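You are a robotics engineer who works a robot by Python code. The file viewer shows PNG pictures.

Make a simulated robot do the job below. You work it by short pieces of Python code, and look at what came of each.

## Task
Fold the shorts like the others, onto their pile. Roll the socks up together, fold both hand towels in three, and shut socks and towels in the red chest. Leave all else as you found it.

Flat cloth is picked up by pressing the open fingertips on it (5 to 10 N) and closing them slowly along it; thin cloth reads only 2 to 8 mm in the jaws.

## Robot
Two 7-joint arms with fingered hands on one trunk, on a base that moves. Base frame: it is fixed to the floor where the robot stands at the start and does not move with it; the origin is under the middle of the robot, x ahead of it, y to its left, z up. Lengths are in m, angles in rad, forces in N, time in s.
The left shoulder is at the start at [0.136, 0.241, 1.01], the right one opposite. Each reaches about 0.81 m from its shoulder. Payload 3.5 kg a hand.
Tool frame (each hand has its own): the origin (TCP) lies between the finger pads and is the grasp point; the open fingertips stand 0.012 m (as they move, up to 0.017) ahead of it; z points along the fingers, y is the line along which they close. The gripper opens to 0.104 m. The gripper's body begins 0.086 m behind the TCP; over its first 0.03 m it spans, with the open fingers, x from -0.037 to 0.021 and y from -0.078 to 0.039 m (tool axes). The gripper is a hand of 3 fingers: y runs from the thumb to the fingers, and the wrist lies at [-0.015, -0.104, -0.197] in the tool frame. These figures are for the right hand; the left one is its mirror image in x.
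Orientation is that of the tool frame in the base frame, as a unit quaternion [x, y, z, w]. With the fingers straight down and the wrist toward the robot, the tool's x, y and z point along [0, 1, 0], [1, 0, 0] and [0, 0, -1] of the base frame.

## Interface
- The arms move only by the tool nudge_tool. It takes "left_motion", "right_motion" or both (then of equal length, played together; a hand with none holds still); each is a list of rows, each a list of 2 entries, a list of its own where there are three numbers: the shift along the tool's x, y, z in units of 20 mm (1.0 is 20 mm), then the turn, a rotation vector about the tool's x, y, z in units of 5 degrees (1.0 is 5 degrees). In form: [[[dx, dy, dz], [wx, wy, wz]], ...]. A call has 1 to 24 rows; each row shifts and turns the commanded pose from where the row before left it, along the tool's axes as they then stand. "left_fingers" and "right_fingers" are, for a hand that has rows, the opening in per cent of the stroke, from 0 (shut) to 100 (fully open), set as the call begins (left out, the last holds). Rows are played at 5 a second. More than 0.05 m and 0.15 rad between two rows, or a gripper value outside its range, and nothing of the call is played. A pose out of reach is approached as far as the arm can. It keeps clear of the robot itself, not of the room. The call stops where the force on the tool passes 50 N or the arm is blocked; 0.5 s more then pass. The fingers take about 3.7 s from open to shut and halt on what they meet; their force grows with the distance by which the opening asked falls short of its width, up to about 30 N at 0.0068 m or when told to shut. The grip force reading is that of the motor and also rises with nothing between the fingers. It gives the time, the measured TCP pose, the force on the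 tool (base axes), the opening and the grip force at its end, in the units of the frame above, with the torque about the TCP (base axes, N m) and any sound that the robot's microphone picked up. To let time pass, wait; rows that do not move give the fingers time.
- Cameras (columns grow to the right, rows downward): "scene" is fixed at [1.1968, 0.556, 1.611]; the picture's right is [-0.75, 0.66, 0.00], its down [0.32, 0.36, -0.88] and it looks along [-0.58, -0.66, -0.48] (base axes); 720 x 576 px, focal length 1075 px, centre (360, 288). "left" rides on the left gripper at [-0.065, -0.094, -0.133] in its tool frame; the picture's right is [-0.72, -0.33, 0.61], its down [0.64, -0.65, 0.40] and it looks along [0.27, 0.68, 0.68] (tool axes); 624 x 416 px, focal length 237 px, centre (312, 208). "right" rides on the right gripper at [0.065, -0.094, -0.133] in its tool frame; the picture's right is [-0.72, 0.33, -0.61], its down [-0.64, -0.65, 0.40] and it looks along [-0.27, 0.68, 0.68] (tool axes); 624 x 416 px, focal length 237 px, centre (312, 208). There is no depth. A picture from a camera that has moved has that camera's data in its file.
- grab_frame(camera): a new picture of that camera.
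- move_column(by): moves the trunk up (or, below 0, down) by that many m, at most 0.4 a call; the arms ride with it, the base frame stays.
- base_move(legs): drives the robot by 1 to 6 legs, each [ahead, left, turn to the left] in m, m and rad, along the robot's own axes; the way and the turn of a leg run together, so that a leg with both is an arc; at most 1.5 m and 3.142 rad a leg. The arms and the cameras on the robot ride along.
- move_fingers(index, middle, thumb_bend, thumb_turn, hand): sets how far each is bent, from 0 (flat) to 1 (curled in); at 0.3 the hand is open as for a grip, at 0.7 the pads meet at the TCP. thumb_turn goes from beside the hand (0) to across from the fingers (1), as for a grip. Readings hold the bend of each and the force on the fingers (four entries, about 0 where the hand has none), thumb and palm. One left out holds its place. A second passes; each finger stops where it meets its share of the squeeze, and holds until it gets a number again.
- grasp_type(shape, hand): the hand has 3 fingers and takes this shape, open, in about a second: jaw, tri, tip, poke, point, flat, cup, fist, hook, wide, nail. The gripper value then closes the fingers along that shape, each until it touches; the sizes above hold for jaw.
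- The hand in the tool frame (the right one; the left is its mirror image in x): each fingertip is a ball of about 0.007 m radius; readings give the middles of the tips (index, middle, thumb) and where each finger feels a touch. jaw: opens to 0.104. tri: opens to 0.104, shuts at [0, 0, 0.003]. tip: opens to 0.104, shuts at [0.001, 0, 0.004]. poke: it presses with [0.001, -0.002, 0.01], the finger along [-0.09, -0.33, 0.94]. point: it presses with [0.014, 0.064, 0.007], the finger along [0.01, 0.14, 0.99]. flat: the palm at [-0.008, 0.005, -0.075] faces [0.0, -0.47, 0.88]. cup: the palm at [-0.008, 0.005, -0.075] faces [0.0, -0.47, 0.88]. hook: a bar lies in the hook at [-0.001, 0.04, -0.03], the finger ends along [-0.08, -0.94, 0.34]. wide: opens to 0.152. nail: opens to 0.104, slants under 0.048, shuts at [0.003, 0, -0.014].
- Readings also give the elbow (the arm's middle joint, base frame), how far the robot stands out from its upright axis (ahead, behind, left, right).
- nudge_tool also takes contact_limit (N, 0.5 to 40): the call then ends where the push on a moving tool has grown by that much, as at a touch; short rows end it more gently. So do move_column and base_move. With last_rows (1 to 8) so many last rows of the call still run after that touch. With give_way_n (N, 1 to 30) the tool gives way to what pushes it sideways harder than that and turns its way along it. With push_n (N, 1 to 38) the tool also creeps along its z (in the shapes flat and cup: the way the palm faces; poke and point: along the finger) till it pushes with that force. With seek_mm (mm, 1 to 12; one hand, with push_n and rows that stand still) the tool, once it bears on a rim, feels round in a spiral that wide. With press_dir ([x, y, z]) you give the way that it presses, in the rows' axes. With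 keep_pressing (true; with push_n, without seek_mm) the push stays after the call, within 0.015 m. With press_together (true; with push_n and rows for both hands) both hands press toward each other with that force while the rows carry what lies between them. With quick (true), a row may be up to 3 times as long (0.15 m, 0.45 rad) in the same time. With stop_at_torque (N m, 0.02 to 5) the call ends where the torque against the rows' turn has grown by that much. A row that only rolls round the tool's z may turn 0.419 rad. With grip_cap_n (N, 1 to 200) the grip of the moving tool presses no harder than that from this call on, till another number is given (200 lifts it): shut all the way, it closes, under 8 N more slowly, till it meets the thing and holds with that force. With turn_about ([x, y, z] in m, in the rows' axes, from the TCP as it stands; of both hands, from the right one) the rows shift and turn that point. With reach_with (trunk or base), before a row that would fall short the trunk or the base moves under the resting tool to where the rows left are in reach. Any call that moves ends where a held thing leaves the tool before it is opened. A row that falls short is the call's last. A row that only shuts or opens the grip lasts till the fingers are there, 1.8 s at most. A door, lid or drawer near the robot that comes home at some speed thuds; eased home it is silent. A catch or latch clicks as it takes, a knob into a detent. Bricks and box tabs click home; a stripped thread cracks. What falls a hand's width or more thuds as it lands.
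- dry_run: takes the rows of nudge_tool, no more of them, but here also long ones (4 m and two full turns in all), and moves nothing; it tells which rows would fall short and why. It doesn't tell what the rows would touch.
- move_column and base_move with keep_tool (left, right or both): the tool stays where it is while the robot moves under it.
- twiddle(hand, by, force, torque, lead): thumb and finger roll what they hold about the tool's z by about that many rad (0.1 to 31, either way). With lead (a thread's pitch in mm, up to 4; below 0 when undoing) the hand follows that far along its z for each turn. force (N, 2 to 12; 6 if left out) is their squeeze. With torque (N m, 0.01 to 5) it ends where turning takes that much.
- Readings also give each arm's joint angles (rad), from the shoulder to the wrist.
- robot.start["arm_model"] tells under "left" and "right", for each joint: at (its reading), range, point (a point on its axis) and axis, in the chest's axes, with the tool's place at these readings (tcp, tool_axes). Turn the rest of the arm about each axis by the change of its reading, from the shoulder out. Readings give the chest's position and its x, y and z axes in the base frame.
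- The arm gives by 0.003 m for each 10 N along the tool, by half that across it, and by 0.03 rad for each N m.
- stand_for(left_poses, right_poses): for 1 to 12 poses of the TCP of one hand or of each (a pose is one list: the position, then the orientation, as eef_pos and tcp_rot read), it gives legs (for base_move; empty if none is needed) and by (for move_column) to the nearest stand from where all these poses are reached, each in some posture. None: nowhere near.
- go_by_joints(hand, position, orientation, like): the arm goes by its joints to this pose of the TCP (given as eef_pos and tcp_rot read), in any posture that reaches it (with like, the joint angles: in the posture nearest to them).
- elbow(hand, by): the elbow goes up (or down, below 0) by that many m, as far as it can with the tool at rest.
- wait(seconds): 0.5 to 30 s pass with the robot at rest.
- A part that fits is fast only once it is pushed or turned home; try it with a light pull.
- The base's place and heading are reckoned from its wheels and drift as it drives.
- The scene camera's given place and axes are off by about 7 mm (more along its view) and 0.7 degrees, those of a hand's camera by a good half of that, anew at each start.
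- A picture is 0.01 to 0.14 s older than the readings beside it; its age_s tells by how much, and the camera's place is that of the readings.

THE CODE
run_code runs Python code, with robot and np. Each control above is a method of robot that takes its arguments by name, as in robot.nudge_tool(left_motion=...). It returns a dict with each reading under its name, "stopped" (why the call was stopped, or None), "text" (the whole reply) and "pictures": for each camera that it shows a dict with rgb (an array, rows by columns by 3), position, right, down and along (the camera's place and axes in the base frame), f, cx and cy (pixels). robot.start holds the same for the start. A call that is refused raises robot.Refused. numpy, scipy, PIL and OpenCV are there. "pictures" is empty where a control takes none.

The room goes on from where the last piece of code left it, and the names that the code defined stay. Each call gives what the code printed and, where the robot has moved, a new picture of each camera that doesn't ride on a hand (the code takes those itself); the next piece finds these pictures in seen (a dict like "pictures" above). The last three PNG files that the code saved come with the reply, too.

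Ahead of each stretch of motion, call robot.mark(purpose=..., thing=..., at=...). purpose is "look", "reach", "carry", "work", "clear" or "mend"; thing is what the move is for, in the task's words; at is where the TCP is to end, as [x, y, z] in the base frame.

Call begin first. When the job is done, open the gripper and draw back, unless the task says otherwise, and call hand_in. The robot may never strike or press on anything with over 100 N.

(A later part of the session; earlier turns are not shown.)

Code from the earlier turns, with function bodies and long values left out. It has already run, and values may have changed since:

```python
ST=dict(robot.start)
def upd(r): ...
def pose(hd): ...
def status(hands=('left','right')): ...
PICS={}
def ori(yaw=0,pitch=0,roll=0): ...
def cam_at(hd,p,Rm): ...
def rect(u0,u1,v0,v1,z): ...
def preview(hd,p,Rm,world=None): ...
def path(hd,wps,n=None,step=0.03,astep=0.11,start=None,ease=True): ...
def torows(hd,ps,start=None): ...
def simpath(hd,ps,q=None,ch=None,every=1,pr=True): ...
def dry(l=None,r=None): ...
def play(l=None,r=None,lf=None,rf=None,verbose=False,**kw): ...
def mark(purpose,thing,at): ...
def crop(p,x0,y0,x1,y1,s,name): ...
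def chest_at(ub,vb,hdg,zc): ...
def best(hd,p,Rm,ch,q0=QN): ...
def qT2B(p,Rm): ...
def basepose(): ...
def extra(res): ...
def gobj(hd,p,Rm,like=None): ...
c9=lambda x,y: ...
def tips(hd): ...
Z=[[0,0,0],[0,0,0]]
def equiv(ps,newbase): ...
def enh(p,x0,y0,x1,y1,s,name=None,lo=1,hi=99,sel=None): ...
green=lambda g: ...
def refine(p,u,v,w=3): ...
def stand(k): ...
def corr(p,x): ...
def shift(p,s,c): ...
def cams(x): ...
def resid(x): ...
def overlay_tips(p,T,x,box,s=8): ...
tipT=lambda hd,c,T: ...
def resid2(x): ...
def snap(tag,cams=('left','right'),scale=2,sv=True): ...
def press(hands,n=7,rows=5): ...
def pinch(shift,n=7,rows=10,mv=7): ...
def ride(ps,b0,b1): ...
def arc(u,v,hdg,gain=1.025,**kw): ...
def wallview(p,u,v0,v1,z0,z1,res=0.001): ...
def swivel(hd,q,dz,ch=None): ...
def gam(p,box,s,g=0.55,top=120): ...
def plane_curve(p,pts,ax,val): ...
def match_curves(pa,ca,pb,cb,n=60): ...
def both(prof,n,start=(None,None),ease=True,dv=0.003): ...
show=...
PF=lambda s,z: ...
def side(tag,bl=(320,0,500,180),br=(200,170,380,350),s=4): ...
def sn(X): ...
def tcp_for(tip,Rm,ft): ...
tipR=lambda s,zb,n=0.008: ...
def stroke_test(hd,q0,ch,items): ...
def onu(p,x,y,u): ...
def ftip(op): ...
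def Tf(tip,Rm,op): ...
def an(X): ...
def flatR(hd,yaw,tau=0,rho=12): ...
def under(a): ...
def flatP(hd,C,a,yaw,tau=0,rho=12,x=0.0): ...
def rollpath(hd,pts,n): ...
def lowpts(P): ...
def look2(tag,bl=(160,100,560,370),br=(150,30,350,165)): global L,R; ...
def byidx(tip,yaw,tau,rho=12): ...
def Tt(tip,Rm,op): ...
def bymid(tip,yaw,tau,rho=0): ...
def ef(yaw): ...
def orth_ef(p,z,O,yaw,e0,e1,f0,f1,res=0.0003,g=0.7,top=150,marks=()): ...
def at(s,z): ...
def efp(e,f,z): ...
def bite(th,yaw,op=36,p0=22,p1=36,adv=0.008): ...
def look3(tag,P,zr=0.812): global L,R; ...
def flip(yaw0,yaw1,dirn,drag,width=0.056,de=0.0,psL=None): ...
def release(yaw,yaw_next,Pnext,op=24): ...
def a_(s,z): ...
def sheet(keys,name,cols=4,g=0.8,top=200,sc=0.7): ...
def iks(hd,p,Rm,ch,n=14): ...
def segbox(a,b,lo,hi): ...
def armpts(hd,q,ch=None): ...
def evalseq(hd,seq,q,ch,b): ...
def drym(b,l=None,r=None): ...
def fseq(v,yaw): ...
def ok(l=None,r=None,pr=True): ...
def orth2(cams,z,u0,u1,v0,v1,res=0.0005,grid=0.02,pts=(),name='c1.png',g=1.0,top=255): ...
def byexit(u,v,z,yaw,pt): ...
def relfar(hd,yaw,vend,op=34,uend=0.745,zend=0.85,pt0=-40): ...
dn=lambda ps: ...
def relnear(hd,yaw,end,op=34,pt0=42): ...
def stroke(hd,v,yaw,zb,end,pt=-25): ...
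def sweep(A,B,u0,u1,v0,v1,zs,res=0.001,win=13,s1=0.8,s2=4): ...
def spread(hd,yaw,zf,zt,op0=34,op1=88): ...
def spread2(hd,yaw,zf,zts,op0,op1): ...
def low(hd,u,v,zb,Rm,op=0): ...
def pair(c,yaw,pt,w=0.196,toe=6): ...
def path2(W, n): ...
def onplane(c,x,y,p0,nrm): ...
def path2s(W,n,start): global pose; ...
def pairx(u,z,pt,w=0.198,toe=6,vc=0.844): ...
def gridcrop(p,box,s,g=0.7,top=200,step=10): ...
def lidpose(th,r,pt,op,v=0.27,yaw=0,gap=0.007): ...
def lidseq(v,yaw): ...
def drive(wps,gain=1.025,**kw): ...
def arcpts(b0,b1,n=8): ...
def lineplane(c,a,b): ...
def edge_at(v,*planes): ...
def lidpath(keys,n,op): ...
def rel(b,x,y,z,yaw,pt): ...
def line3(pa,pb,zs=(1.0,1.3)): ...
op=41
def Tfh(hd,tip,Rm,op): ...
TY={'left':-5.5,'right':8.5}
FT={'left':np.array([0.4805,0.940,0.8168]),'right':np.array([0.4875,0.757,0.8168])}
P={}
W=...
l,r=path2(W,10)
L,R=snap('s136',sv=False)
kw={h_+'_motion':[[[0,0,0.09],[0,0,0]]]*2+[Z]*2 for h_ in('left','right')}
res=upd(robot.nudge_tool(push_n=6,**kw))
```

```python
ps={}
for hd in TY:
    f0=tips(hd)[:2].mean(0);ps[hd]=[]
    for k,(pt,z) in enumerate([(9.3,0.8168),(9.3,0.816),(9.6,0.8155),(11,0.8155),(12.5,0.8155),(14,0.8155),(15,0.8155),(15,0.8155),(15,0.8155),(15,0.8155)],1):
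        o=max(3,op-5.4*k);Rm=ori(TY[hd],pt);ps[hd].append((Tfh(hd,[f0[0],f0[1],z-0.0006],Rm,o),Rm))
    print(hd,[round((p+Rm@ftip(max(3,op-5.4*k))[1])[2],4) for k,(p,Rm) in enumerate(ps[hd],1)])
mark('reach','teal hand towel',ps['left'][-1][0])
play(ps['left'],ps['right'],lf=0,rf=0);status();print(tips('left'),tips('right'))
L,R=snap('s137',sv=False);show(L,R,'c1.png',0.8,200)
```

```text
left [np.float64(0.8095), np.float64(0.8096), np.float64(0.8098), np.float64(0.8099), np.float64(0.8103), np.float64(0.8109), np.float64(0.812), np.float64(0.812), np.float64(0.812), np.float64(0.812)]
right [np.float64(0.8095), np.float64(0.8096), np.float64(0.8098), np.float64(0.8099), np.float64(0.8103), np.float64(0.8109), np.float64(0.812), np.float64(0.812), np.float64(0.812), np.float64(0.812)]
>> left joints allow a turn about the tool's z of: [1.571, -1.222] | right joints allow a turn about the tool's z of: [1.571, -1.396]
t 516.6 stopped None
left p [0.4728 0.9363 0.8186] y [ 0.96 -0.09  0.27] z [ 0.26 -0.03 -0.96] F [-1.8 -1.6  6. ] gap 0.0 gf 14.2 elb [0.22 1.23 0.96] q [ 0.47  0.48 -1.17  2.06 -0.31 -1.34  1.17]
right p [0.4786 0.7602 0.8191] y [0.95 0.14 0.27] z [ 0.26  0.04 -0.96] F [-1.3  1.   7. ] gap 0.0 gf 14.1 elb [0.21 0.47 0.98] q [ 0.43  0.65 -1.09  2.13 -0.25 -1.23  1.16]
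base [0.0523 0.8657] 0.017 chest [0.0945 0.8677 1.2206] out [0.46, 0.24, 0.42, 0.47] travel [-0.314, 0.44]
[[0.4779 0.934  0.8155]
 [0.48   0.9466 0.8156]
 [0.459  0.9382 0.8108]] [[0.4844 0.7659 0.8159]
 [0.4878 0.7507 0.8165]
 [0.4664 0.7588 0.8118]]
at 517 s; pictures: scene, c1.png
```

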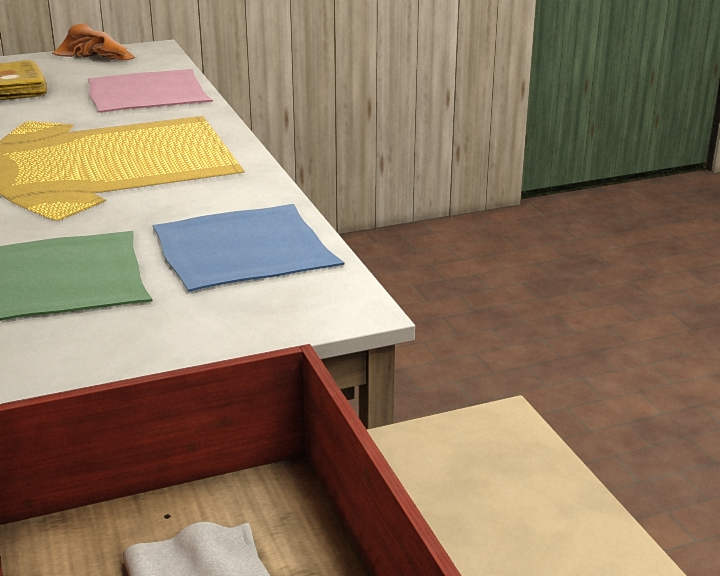

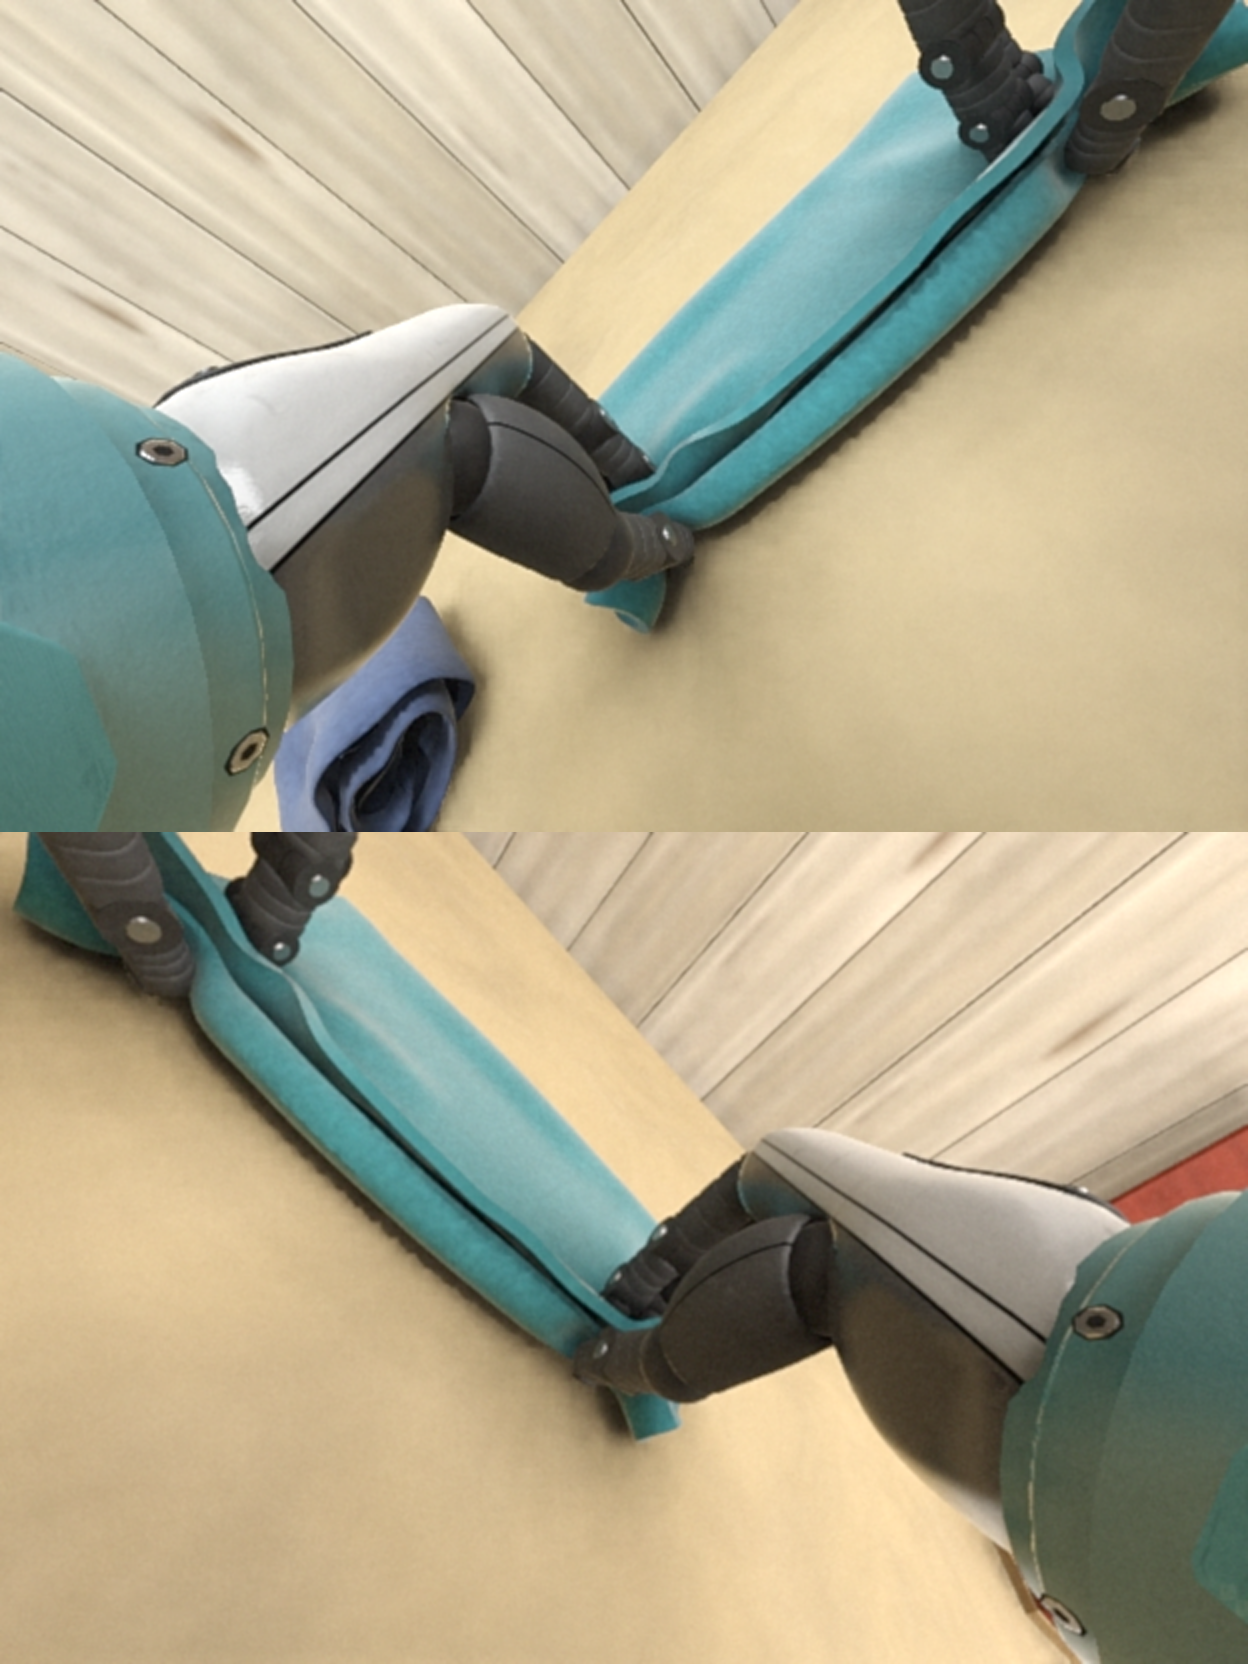

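```python
b=basepose();print(b)
c0=(pose('left')[0]+pose('right')[0])/2;w0=np.linalg.norm((pose('left')[0]-pose('right')[0])[:2]);print(c0,w0)
cl,Rl=rel(b,0.47,0.03,1.10,0,12)
W=[pair(c0+[0.006,0,0.03],1.3,15,w0+0.001,7),pair(c0+[0.035,0.004,0.11],1.3,13,w0+0.003,7),pair(cl,b[2],12,w0+0.004,7)]
l,r=path2(W,18)
for hd,ps_ in(('left',l),('right',r)): print(simpath(hd,ps_,pr=False)[1:])
mark('carry','teal hand towel',l[-1][0])
play(l,r);status()
L,R=snap('s138',sv=False);show(L,R,'c1.png',0.8,200)
```

```text
(np.float64(0.05232656405114115), np.float64(0.8657147455684244), np.float64(0.9788716582482466))
[0.4757 0.8482 0.8189] 0.17615277460204828
(np.float64(1.9469654568714904e-05), np.float64(0.9606206945208421))
(np.float64(3.552167592982438e-05), np.float64(0.9796369969051137))
>> left joints allow a turn about the tool's z of: [4.189, -2.269] | right joints allow a turn about the tool's z of: [2.269, -4.189]
t 520.8 stopped None
left p [0.5214 0.9942 1.096 ] y [ 0.97 -0.1   0.2 ] z [ 0.2  -0.02 -0.98] F [-1.5 -1.4  0. ] gap 0.0 gf 14.2 elb [0.35 1.23 1.09] q [ 1.12  0.48 -0.74  2.31  0.56 -1.96  0.94]
right p [0.5257 0.8132 1.0952] y [0.97 0.14 0.2 ] z [ 0.2   0.03 -0.98] F [-0.6  0.5 -0.9] gap 0.0 gf 13.7 elb [0.39 0.56 1.09] q [ 1.19  0.32 -0.87  2.21  0.48 -2.    1.01]
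base [0.0523 0.8658] 0.019 chest [0.0956 0.8677 1.2207] out [0.51, 0.24, 0.44, 0.38] travel [-0.314, 0.44]
at 521 s; pictures: scene, c1.png
```

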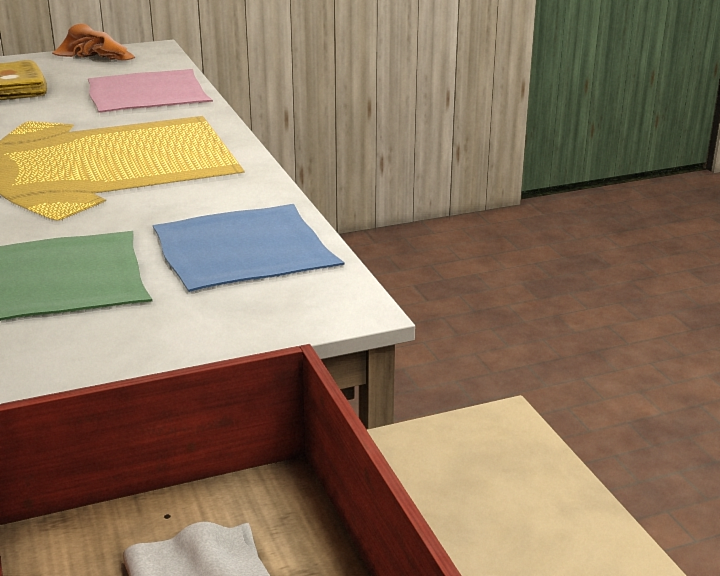

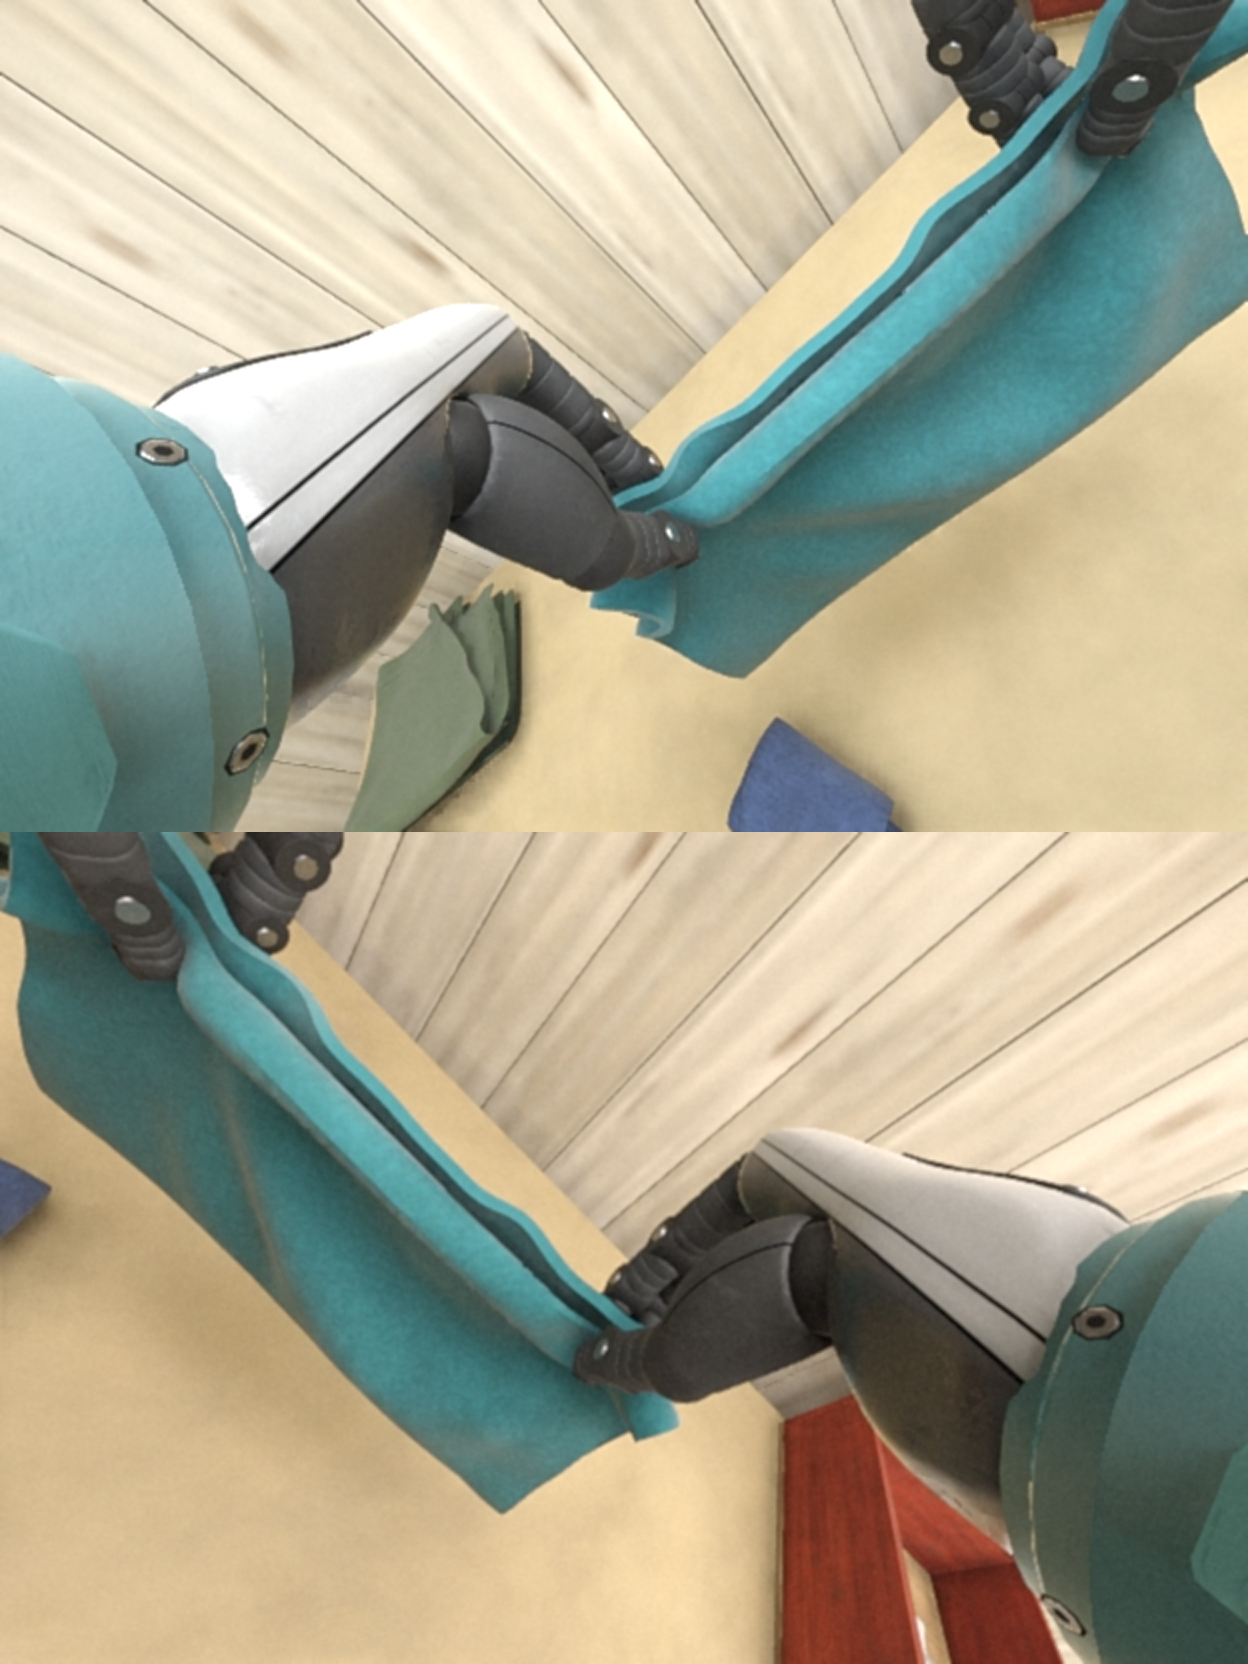

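```python
b1=(0.115,0.14,0)
mark('carry','teal hand towel',ride(pose('left'),basepose(),b1)[0])
drive([b1]);status()
L,R=snap('s139',sv=False);show(L,R,'c1.png',0.8,200)
orth2([L,R],0.958,0.5,1.04,-0.14,0.42,res=0.0008,name='c2.png',g=0.8,top=200)
orth2([PICS['s130_l'],PICS['s130_r']],0.958,0.5,1.04,-0.14,0.42,res=0.0008,name='c3.png',g=0.8,top=200)
```

```text
legs [[ 0.057 -0.745 -0.019]]
t 525.0 stopped None
left p [0.5858 0.2541 1.096 ] y [ 0.97 -0.1   0.2 ] z [ 0.2  -0.02 -0.98] F [-2.  -1.   0.2] gap 0.0 gf 14.1 elb [0.42 0.49 1.09] q [ 1.12  0.48 -0.74  2.31  0.56 -1.96  0.94]
right p [0.5892 0.0729 1.0952] y [0.97 0.14 0.2 ] z [ 0.2   0.03 -0.98] F [-0.4  0.7 -0.5] gap 0.0 gf 13.8 elb [ 0.45 -0.18  1.09] q [ 1.19  0.32 -0.87  2.22  0.48 -2.    1.01]
base [0.1163 0.1329] 0.01 chest [0.1593 0.1293 1.2207] out [0.51, 0.24, 0.44, 0.38] travel [-0.315, 0.439]
at 525 s; pictures: scene, c1.png, c2.png, c3.png
```

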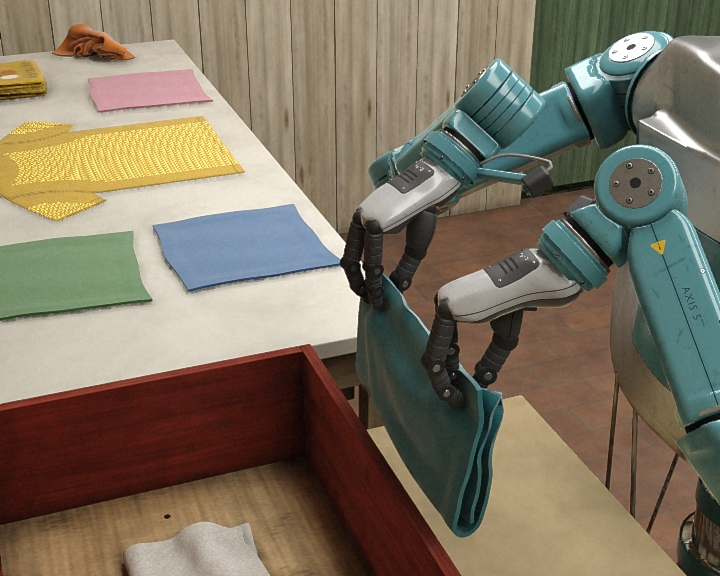

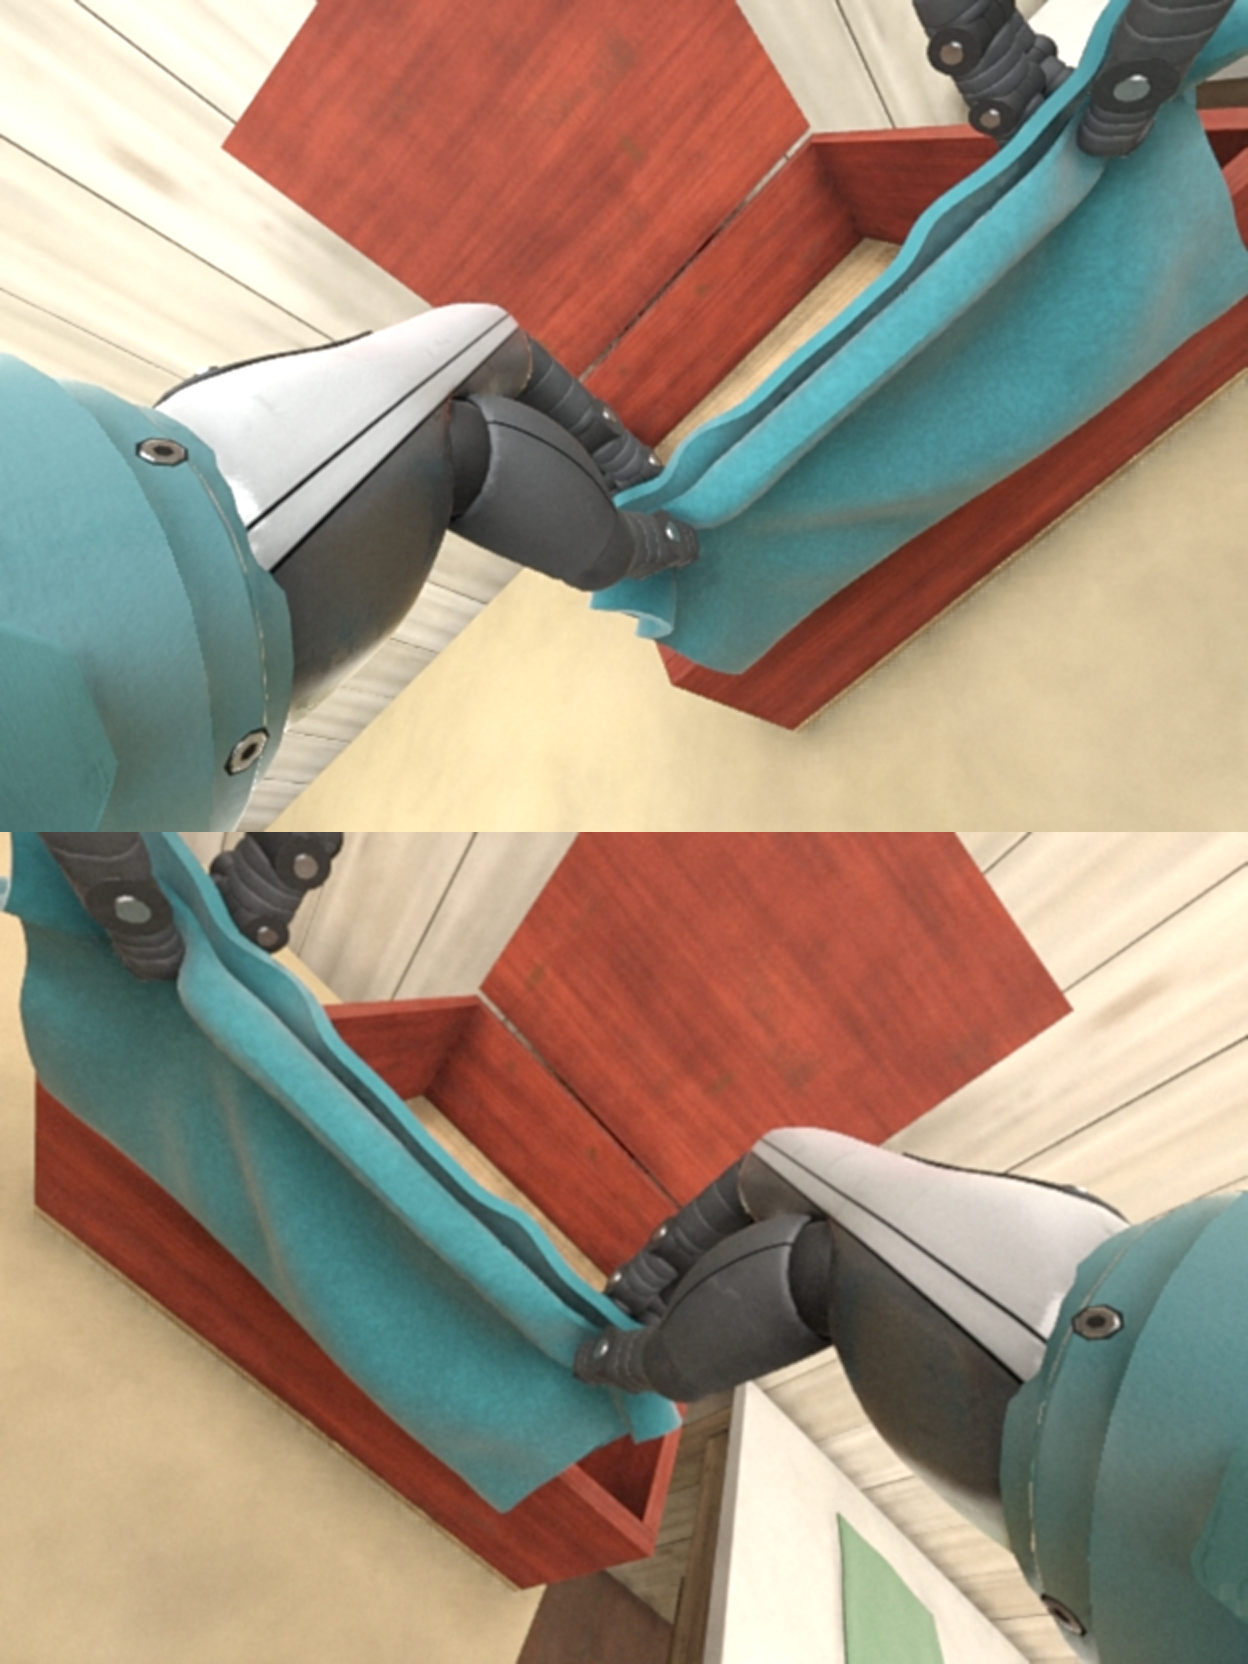

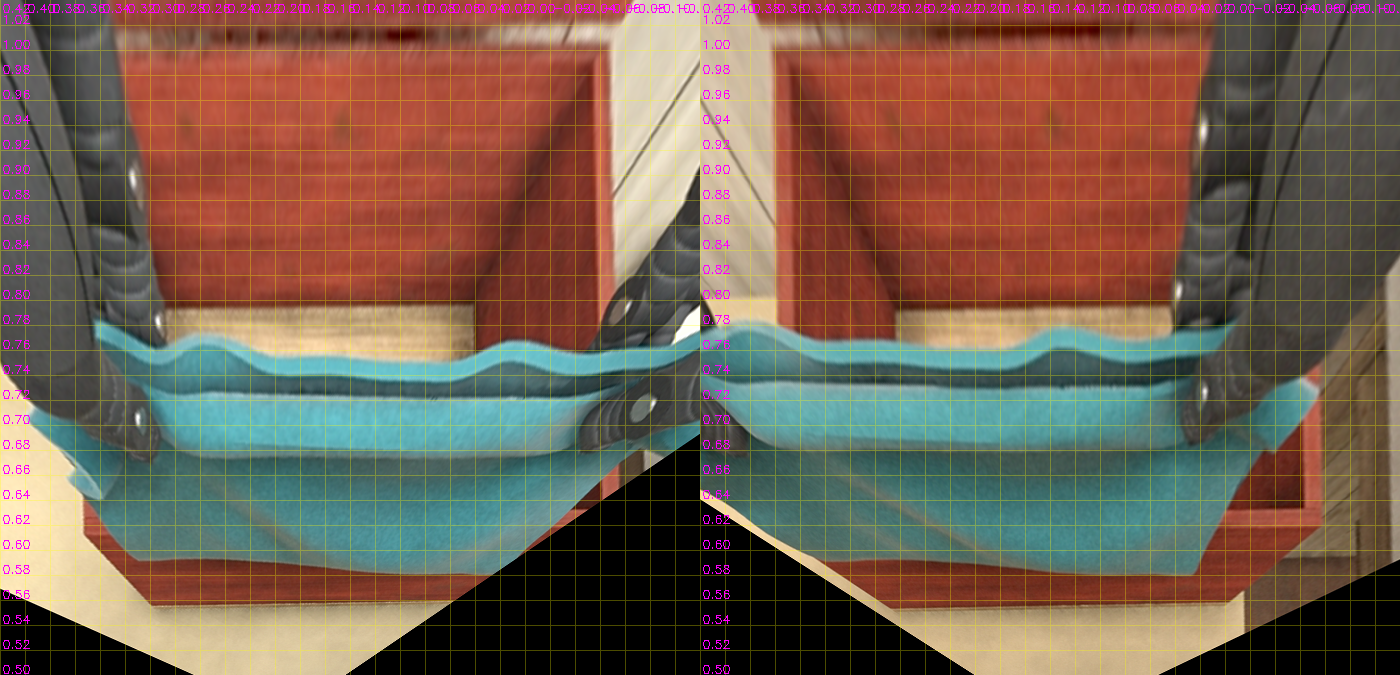

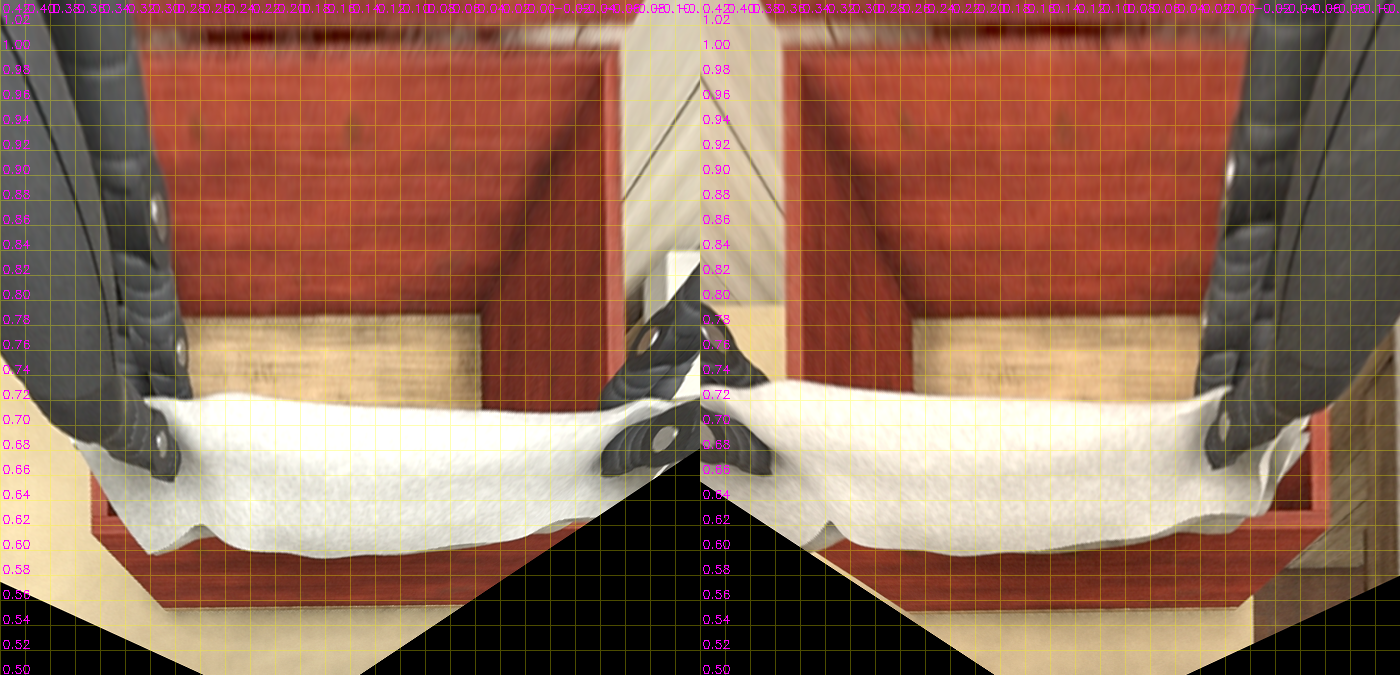

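```python
w1=np.linalg.norm((pose('left')[0]-pose('right')[0])[:2]);print(w1)
VC=0.182
K=[(0.70,0.172,1.103,13),(0.82,0.18,1.045,21),(0.893,VC,0.965,29),(0.893,VC,0.93,28),(0.855,VC,0.905,19),(0.815,VC,0.878,9),(0.779,VC,0.858,1)]
W=[pair((u,v,z),0,pt,w1,7) for u,v,z,pt in K]
l,r=path2(W,28)
for hd,ps_ in(('left',l),('right',r)): print(simpath(hd,ps_,pr=True)[1:])
```

```text
0.1812936016521267
0 [0.59  0.254 1.097] [ 1.12  0.48 -0.74  2.29  0.56 -1.95  0.93] 0.0 [0.42 0.49 1.09]
1 [0.599 0.255 1.098] [ 1.13  0.48 -0.74  2.26  0.56 -1.92  0.91] 0.0 [0.42 0.49 1.09]
2 [0.612 0.256 1.1  ] [ 1.14  0.48 -0.74  2.21  0.56 -1.89  0.89] 0.0 [0.42 0.49 1.09]
3 [0.63  0.257 1.101] [ 1.15  0.48 -0.74  2.15  0.56 -1.84  0.85] 0.0 [0.42 0.49 1.09]
4 [0.651 0.259 1.102] [ 1.16  0.47 -0.74  2.07  0.56 -1.78  0.81] 0.0 [0.43 0.49 1.1 ]
5 [0.673 0.261 1.103] [ 1.18  0.46 -0.74  1.98  0.55 -1.72  0.77] 0.0 [0.43 0.49 1.1 ]
6 [0.694 0.262 1.103] [ 1.2   0.44 -0.74  1.89  0.55 -1.66  0.73] 0.0 [0.43 0.49 1.11]
7 [0.715 0.264 1.102] [ 1.21  0.43 -0.75  1.81  0.53 -1.59  0.7 ] 0.0 [0.43 0.48 1.11]
8 [0.736 0.265 1.096] [ 1.21  0.42 -0.75  1.74  0.51 -1.51  0.67] 0.0 [0.44 0.48 1.11]
9 [0.757 0.267 1.087] [ 1.2   0.41 -0.76  1.66  0.48 -1.42  0.64] 0.0 [0.44 0.48 1.1 ]
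10 [0.777 0.268 1.075] [ 1.2   0.39 -0.77  1.58  0.46 -1.33  0.62] 0.0 [0.44 0.47 1.1 ]
11 [0.796 0.27  1.062] [ 1.19  0.37 -0.78  1.5   0.43 -1.24  0.61] 0.0 [0.44 0.46 1.1 ]
12 [0.814 0.27  1.049] [ 1.18  0.35 -0.79  1.41  0.41 -1.15  0.59] 0.0 [0.44 0.46 1.1 ]
13 [0.832 0.271 1.036] [ 1.18  0.33 -0.8   1.32  0.38 -1.05  0.58] 0.0 [0.44 0.45 1.09]
14 [0.852 0.272 1.022] [ 1.18  0.29 -0.81  1.2   0.36 -0.93  0.56] 0.0 [0.44 0.44 1.09]
15 [0.871 0.272 1.005] [ 1.19  0.25 -0.82  1.07  0.34 -0.81  0.55] 0.0 [0.45 0.43 1.09]
16 [0.886 0.272 0.988] [ 1.19  0.21 -0.82  0.94  0.31 -0.69  0.55] 0.0 [0.45 0.42 1.09]
17 [0.893 0.273 0.969] [ 1.18  0.18 -0.82  0.86  0.26 -0.59  0.57] 0.0 [0.45 0.41 1.09]
18 [0.893 0.273 0.947] [ 1.16  0.16 -0.82  0.79  0.24 -0.53  0.58] 0.0 [0.45 0.4  1.08]
19 [0.892 0.273 0.927] [ 1.16  0.13 -0.83  0.71  0.26 -0.48  0.56] 0.0 [0.45 0.39 1.08]
20 [0.875 0.273 0.915] [ 1.14  0.17 -0.85  0.8   0.31 -0.59  0.54] 0.0 [0.44 0.4  1.08]
21 [0.852 0.273 0.903] [ 1.1   0.21 -0.85  0.91  0.35 -0.71  0.53] 0.0 [0.44 0.41 1.07]
22 [0.834 0.273 0.891] [ 1.09  0.22 -0.86  0.96  0.39 -0.8   0.52] 0.0 [0.43 0.42 1.06]
23 [0.816 0.273 0.879] [ 1.07  0.23 -0.87  0.99  0.43 -0.89  0.5 ] 0.0 [0.43 0.42 1.06]
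24 [0.802 0.273 0.87 ] [ 1.06  0.24 -0.87  1.02  0.46 -0.95  0.5 ] 0.0 [0.43 0.42 1.06]
25 [0.79  0.273 0.864] [ 1.05  0.25 -0.87  1.05  0.48 -0.99  0.5 ] 0.0 [0.43 0.43 1.06]
26 [0.783 0.273 0.86 ] [ 1.05  0.25 -0.87  1.06  0.49 -1.02  0.49] 0.0 [0.43 0.43 1.06]
27 [0.779 0.273 0.858] [ 1.04  0.25 -0.88  1.07  0.5  -1.04  0.49] 0.0 [0.42 0.43 1.05]
(np.float64(1.7639465065831055e-05), np.float64(1.0547951605132226))
0 [0.593 0.073 1.096] [ 1.2   0.33 -0.88  2.2   0.5  -1.98  1.02] 0.0 [ 0.45 -0.18  1.1 ]
1 [0.602 0.074 1.098] [ 1.21  0.32 -0.88  2.17  0.49 -1.95  1.  ] 0.0 [ 0.45 -0.18  1.1 ]
2 [0.615 0.075 1.099] [ 1.22  0.32 -0.88  2.12  0.49 -1.92  0.98] 0.0 [ 0.45 -0.18  1.1 ]
3 [0.631 0.076 1.101] [ 1.23  0.32 -0.88  2.06  0.49 -1.88  0.96] 0.0 [ 0.46 -0.18  1.11]
4 [0.652 0.078 1.102] [ 1.25  0.31 -0.88  1.98  0.48 -1.82  0.93] 0.0 [ 0.46 -0.18  1.11]
5 [0.673 0.079 1.103] [ 1.27  0.29 -0.88  1.89  0.47 -1.76  0.9 ] 0.0 [ 0.46 -0.17  1.11]
6 [0.694 0.081 1.103] [ 1.28  0.28 -0.88  1.8   0.47 -1.7   0.87] 0.0 [ 0.46 -0.17  1.12]
7 [0.715 0.082 1.102] [ 1.29  0.27 -0.89  1.72  0.45 -1.63  0.84] 0.0 [ 0.46 -0.17  1.12]
8 [0.736 0.084 1.096] [ 1.3   0.25 -0.9   1.65  0.42 -1.55  0.82] 0.0 [ 0.46 -0.16  1.12]
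9 [0.757 0.086 1.087] [ 1.29  0.24 -0.91  1.57  0.39 -1.46  0.81] 0.0 [ 0.47 -0.16  1.12]
10 [0.777 0.087 1.075] [ 1.29  0.22 -0.92  1.48  0.37 -1.37  0.79] 0.0 [ 0.47 -0.15  1.12]
11 [0.796 0.088 1.062] [ 1.28  0.2  -0.94  1.39  0.34 -1.28  0.79] 0.0 [ 0.47 -0.15  1.12]
12 [0.814 0.089 1.049] [ 1.27  0.18 -0.95  1.3   0.31 -1.18  0.78] 0.0 [ 0.47 -0.14  1.11]
13 [0.832 0.09  1.036] [ 1.27  0.16 -0.96  1.2   0.28 -1.09  0.78] 0.0 [ 0.47 -0.13  1.11]
14 [0.852 0.09  1.022] [ 1.27  0.12 -0.97  1.08  0.25 -0.97  0.78] 0.0 [ 0.47 -0.12  1.11]
15 [0.871 0.091 1.005] [ 1.28  0.07 -0.98  0.93  0.21 -0.84  0.79] 0.0 [ 0.47 -0.11  1.11]
16 [0.886 0.091 0.988] [ 1.28  0.02 -0.98  0.78  0.17 -0.71  0.81] 0.0 [ 0.47 -0.09  1.11]
17 [0.893 0.091 0.969] [ 1.27 -0.01 -0.99  0.67  0.1  -0.61  0.87] 0.0 [ 0.46 -0.08  1.11]
18 [0.893 0.091 0.947] [ 1.26 -0.05 -1.    0.58  0.06 -0.54  0.9 ] 0.0 [ 0.46 -0.07  1.11]
19 [0.892 0.091 0.927] [ 1.27 -0.1  -1.    0.43  0.07 -0.46  0.89] 0.0001 [ 0.46 -0.05  1.11]
20 [0.875 0.091 0.915] [ 1.23 -0.05 -1.    0.58  0.16 -0.59  0.82] 0.0 [ 0.46 -0.07  1.1 ]
21 [0.852 0.091 0.903] [ 1.19  0.   -1.    0.73  0.22 -0.72  0.78] 0.0 [ 0.45 -0.08  1.09]
22 [0.834 0.091 0.891] [ 1.17  0.02 -1.    0.79  0.28 -0.81  0.74] 0.0 [ 0.45 -0.09  1.08]
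23 [0.816 0.091 0.879] [ 1.16  0.03 -1.    0.83  0.33 -0.89  0.71] 0.0 [ 0.45 -0.09  1.08]
24 [0.802 0.091 0.87 ] [ 1.14  0.04 -1.    0.86  0.37 -0.95  0.69] 0.0 [ 0.45 -0.1   1.08]
25 [0.79  0.091 0.864] [ 1.13  0.05 -1.    0.88  0.39 -0.99  0.68] 0.0 [ 0.45 -0.1   1.07]
26 [0.783 0.091 0.86 ] [ 1.12  0.05 -1.    0.9   0.41 -1.02  0.68] 0.0 [ 0.45 -0.1   1.07]
27 [0.779 0.091 0.858] [ 1.12  0.05 -1.    0.9   0.41 -1.04  0.68] 0.0 [ 0.45 -0.1   1.07]
(np.float64(5.944779668593683e-05), np.float64(1.0697359857300432))
at 525 s; pictures: none, as the robot has not moved
```

```python
K=[(0.70,0.172,1.105,13),(0.82,0.18,1.045,22),(0.885,VC,0.975,30),(0.886,VC,0.932,31)]
W=[pair((u,v,z),0,pt,w1,7) for u,v,z,pt in K]
l,r=path2(W,22)
for hd,ps_ in(('left',l),('right',r)): print(simpath(hd,ps_,pr=False))
if ok(l,r):
    mark('carry','teal hand towel',l[-1][0]);play(l,r);status()
    L,R=snap('s140',sv=False);show(L,R,'c1.png',0.8,200)
```

```text
(array([ 1.0901,  0.1749, -0.802 ,  0.8449,  0.117 , -0.4863,  0.6622]), np.float64(1.3302663103754202e-05), np.float64(1.0658894279535125))
(array([ 1.1899, -0.0193, -0.989 ,  0.6556, -0.0935, -0.5281,  1.0196]), np.float64(1.7412490115907466e-05), np.float64(1.0888212895420997))
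every row is in reach
>> left joints allow a turn about the tool's z of: [0.175, -0.873] | right joints allow a turn about the tool's z of: [0.524, -0.349]
t 531.3 stopped None
left p [0.8856 0.2719 0.9311] y [ 0.85 -0.11  0.52] z [ 0.51 -0.06 -0.86] F [-2.6 -2.5 -0.2] gap 0.0 gf 14.0 elb [0.44 0.41 1.07] q [ 1.1   0.19 -0.85  0.85  0.13 -0.48  0.7 ]
right p [0.8864 0.0903 0.9315] y [0.85 0.11 0.52] z [ 0.51  0.06 -0.86] F [-1.3  0.3 -0.5] gap 0.0 gf 13.7 elb [ 0.46 -0.08  1.09] q [ 1.2  -0.01 -1.04  0.65 -0.07 -0.53  1.05]
base [0.1164 0.1326] 0.01 chest [0.1596 0.1285 1.2203] out [0.8, 0.24, 0.35, 0.3] travel [-0.315, 0.439]
at 531 s; pictures: scene, c1.png
```

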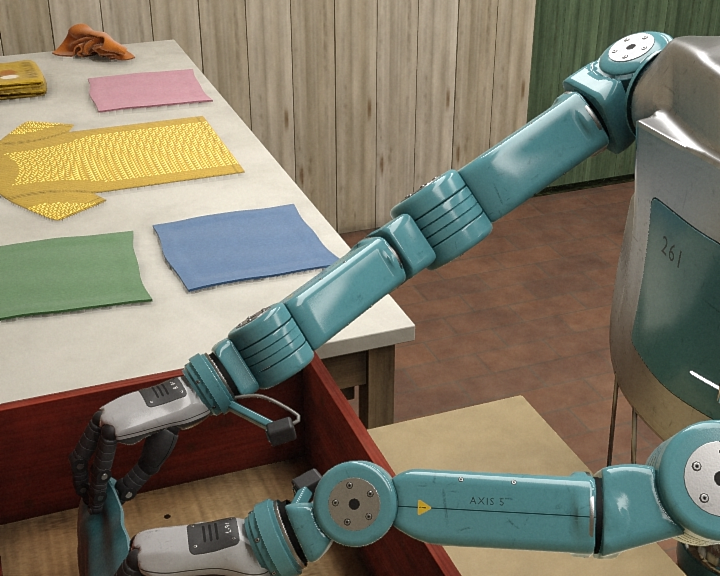

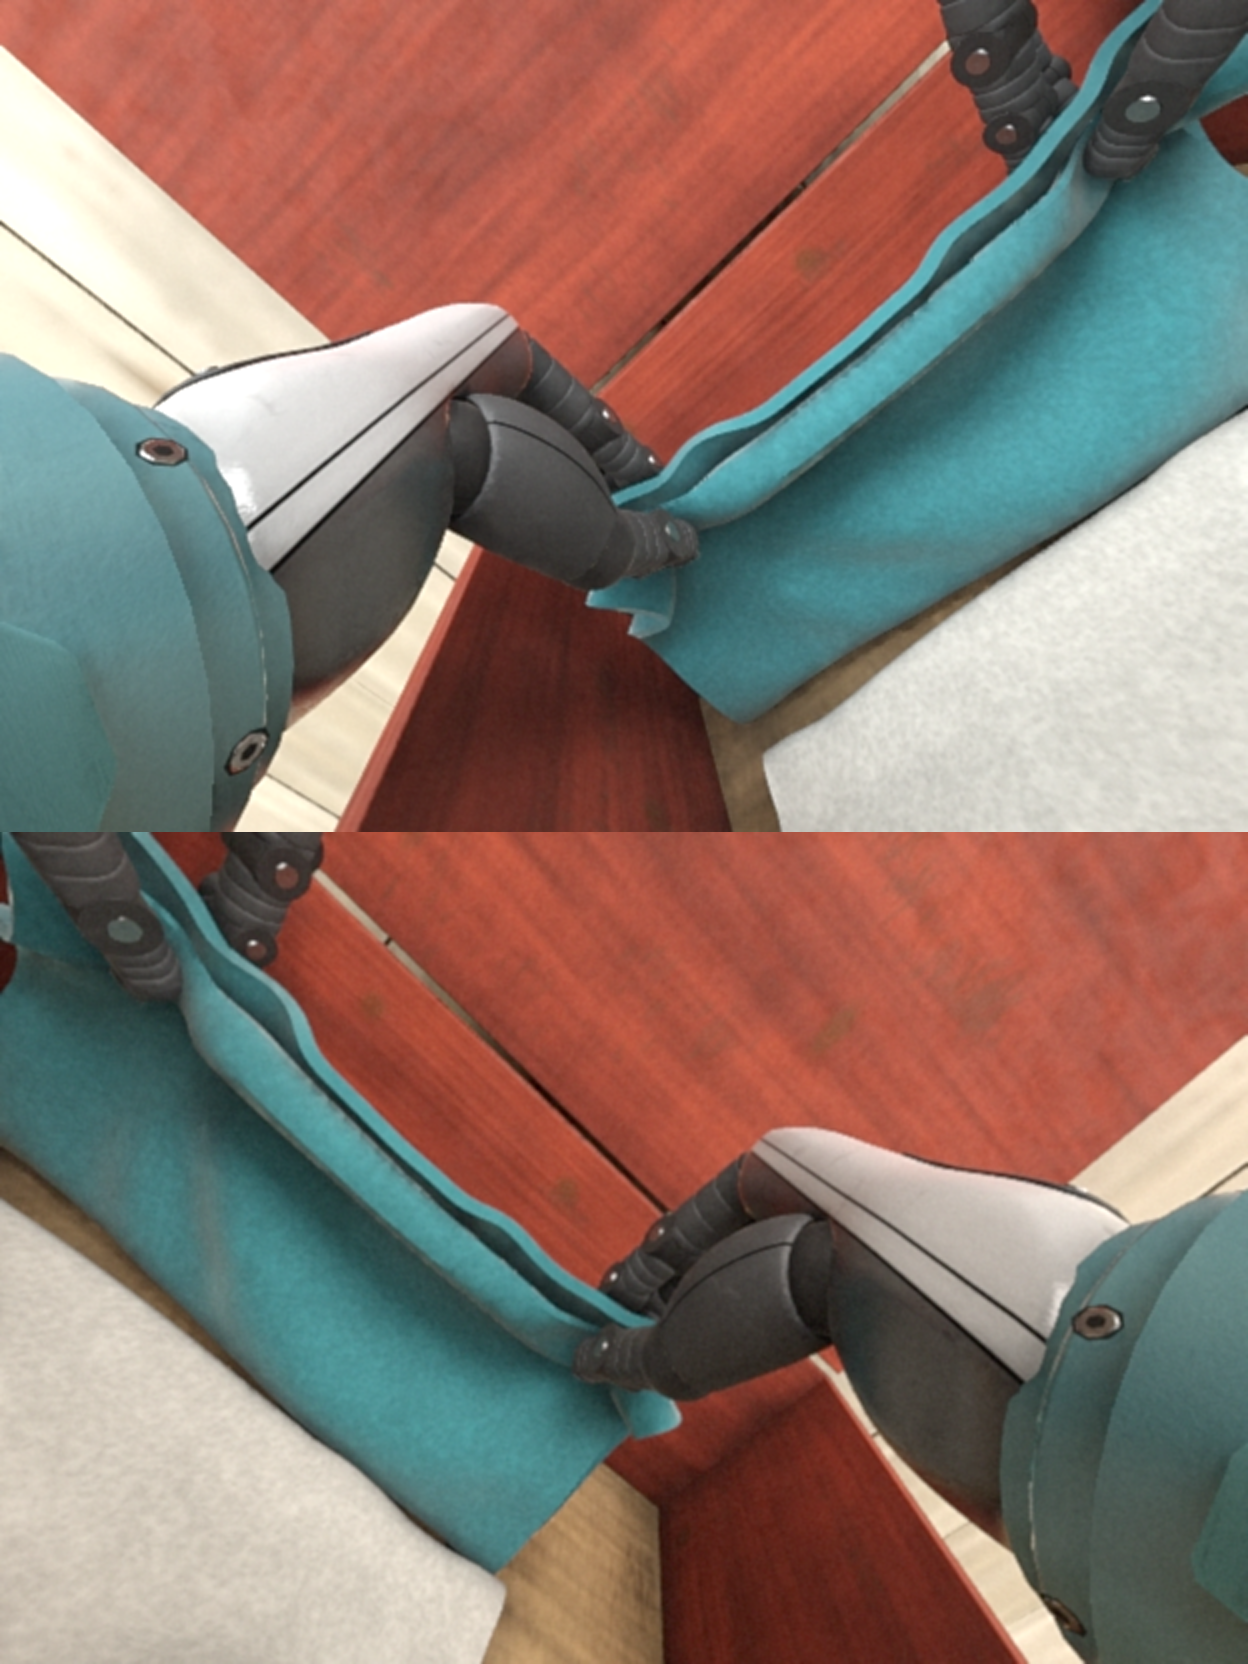

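```python
K=[(0.858,VC,0.916,23),(0.818,VC,0.887,11),(0.779,VC,0.859,1)]
W=[pair((u,v,z),0,pt,w1,7) for u,v,z,pt in K]
l,r=path2(W,11)
for hd,ps_ in(('left',l),('right',r)): print(simpath(hd,ps_,pr=False))
mark('carry','teal hand towel',l[-1][0]);play(l,r);status()
L,R=snap('s141',sv=False);show(L,R,'c1.png',0.8,200);print(L['position'],R['position'])
```

```text
(array([ 1.0648,  0.2739, -0.9231,  1.0724,  0.5267, -1.03  ,  0.5218]), np.float64(1.0190100148791433e-05), np.float64(1.0591903238715505))
(array([ 1.1432,  0.0624, -1.0466,  0.909 ,  0.4482, -1.0323,  0.7048]), np.float64(1.5676895612151645e-05), np.float64(1.0736877276514143))
>> left joints allow a turn about the tool's z of: [0.873, -1.047] | right joints allow a turn about the tool's z of: [0.698, -0.698]
t 533.9 stopped None
left p [0.7791 0.2728 0.8587] y [ 0.99 -0.12  0.01] z [ 0.01 -0.01 -1.  ] F [-0.3 -0.6 -0.1] gap 0.0 gf 13.9 elb [0.43 0.43 1.06] q [ 1.06  0.27 -0.91  1.06  0.52 -1.03  0.51]
right p [0.7789 0.0918 0.8588] y [0.99 0.12 0.01] z [ 0.01  0.   -1.  ] F [0.1 0.7 0.7] gap 0.0 gf 14.4 elb [ 0.45 -0.1   1.08] q [ 1.15  0.06 -1.07  0.9   0.46 -1.03  0.72]
base [0.1164 0.1326] 0.01 chest [0.1595 0.1284 1.221 ] out [0.71, 0.24, 0.38, 0.31] travel [-0.315, 0.439]
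[0.6752 0.2251 0.9947] [0.6695 0.1453 0.9942]
at 534 s; pictures: scene, c1.png
```

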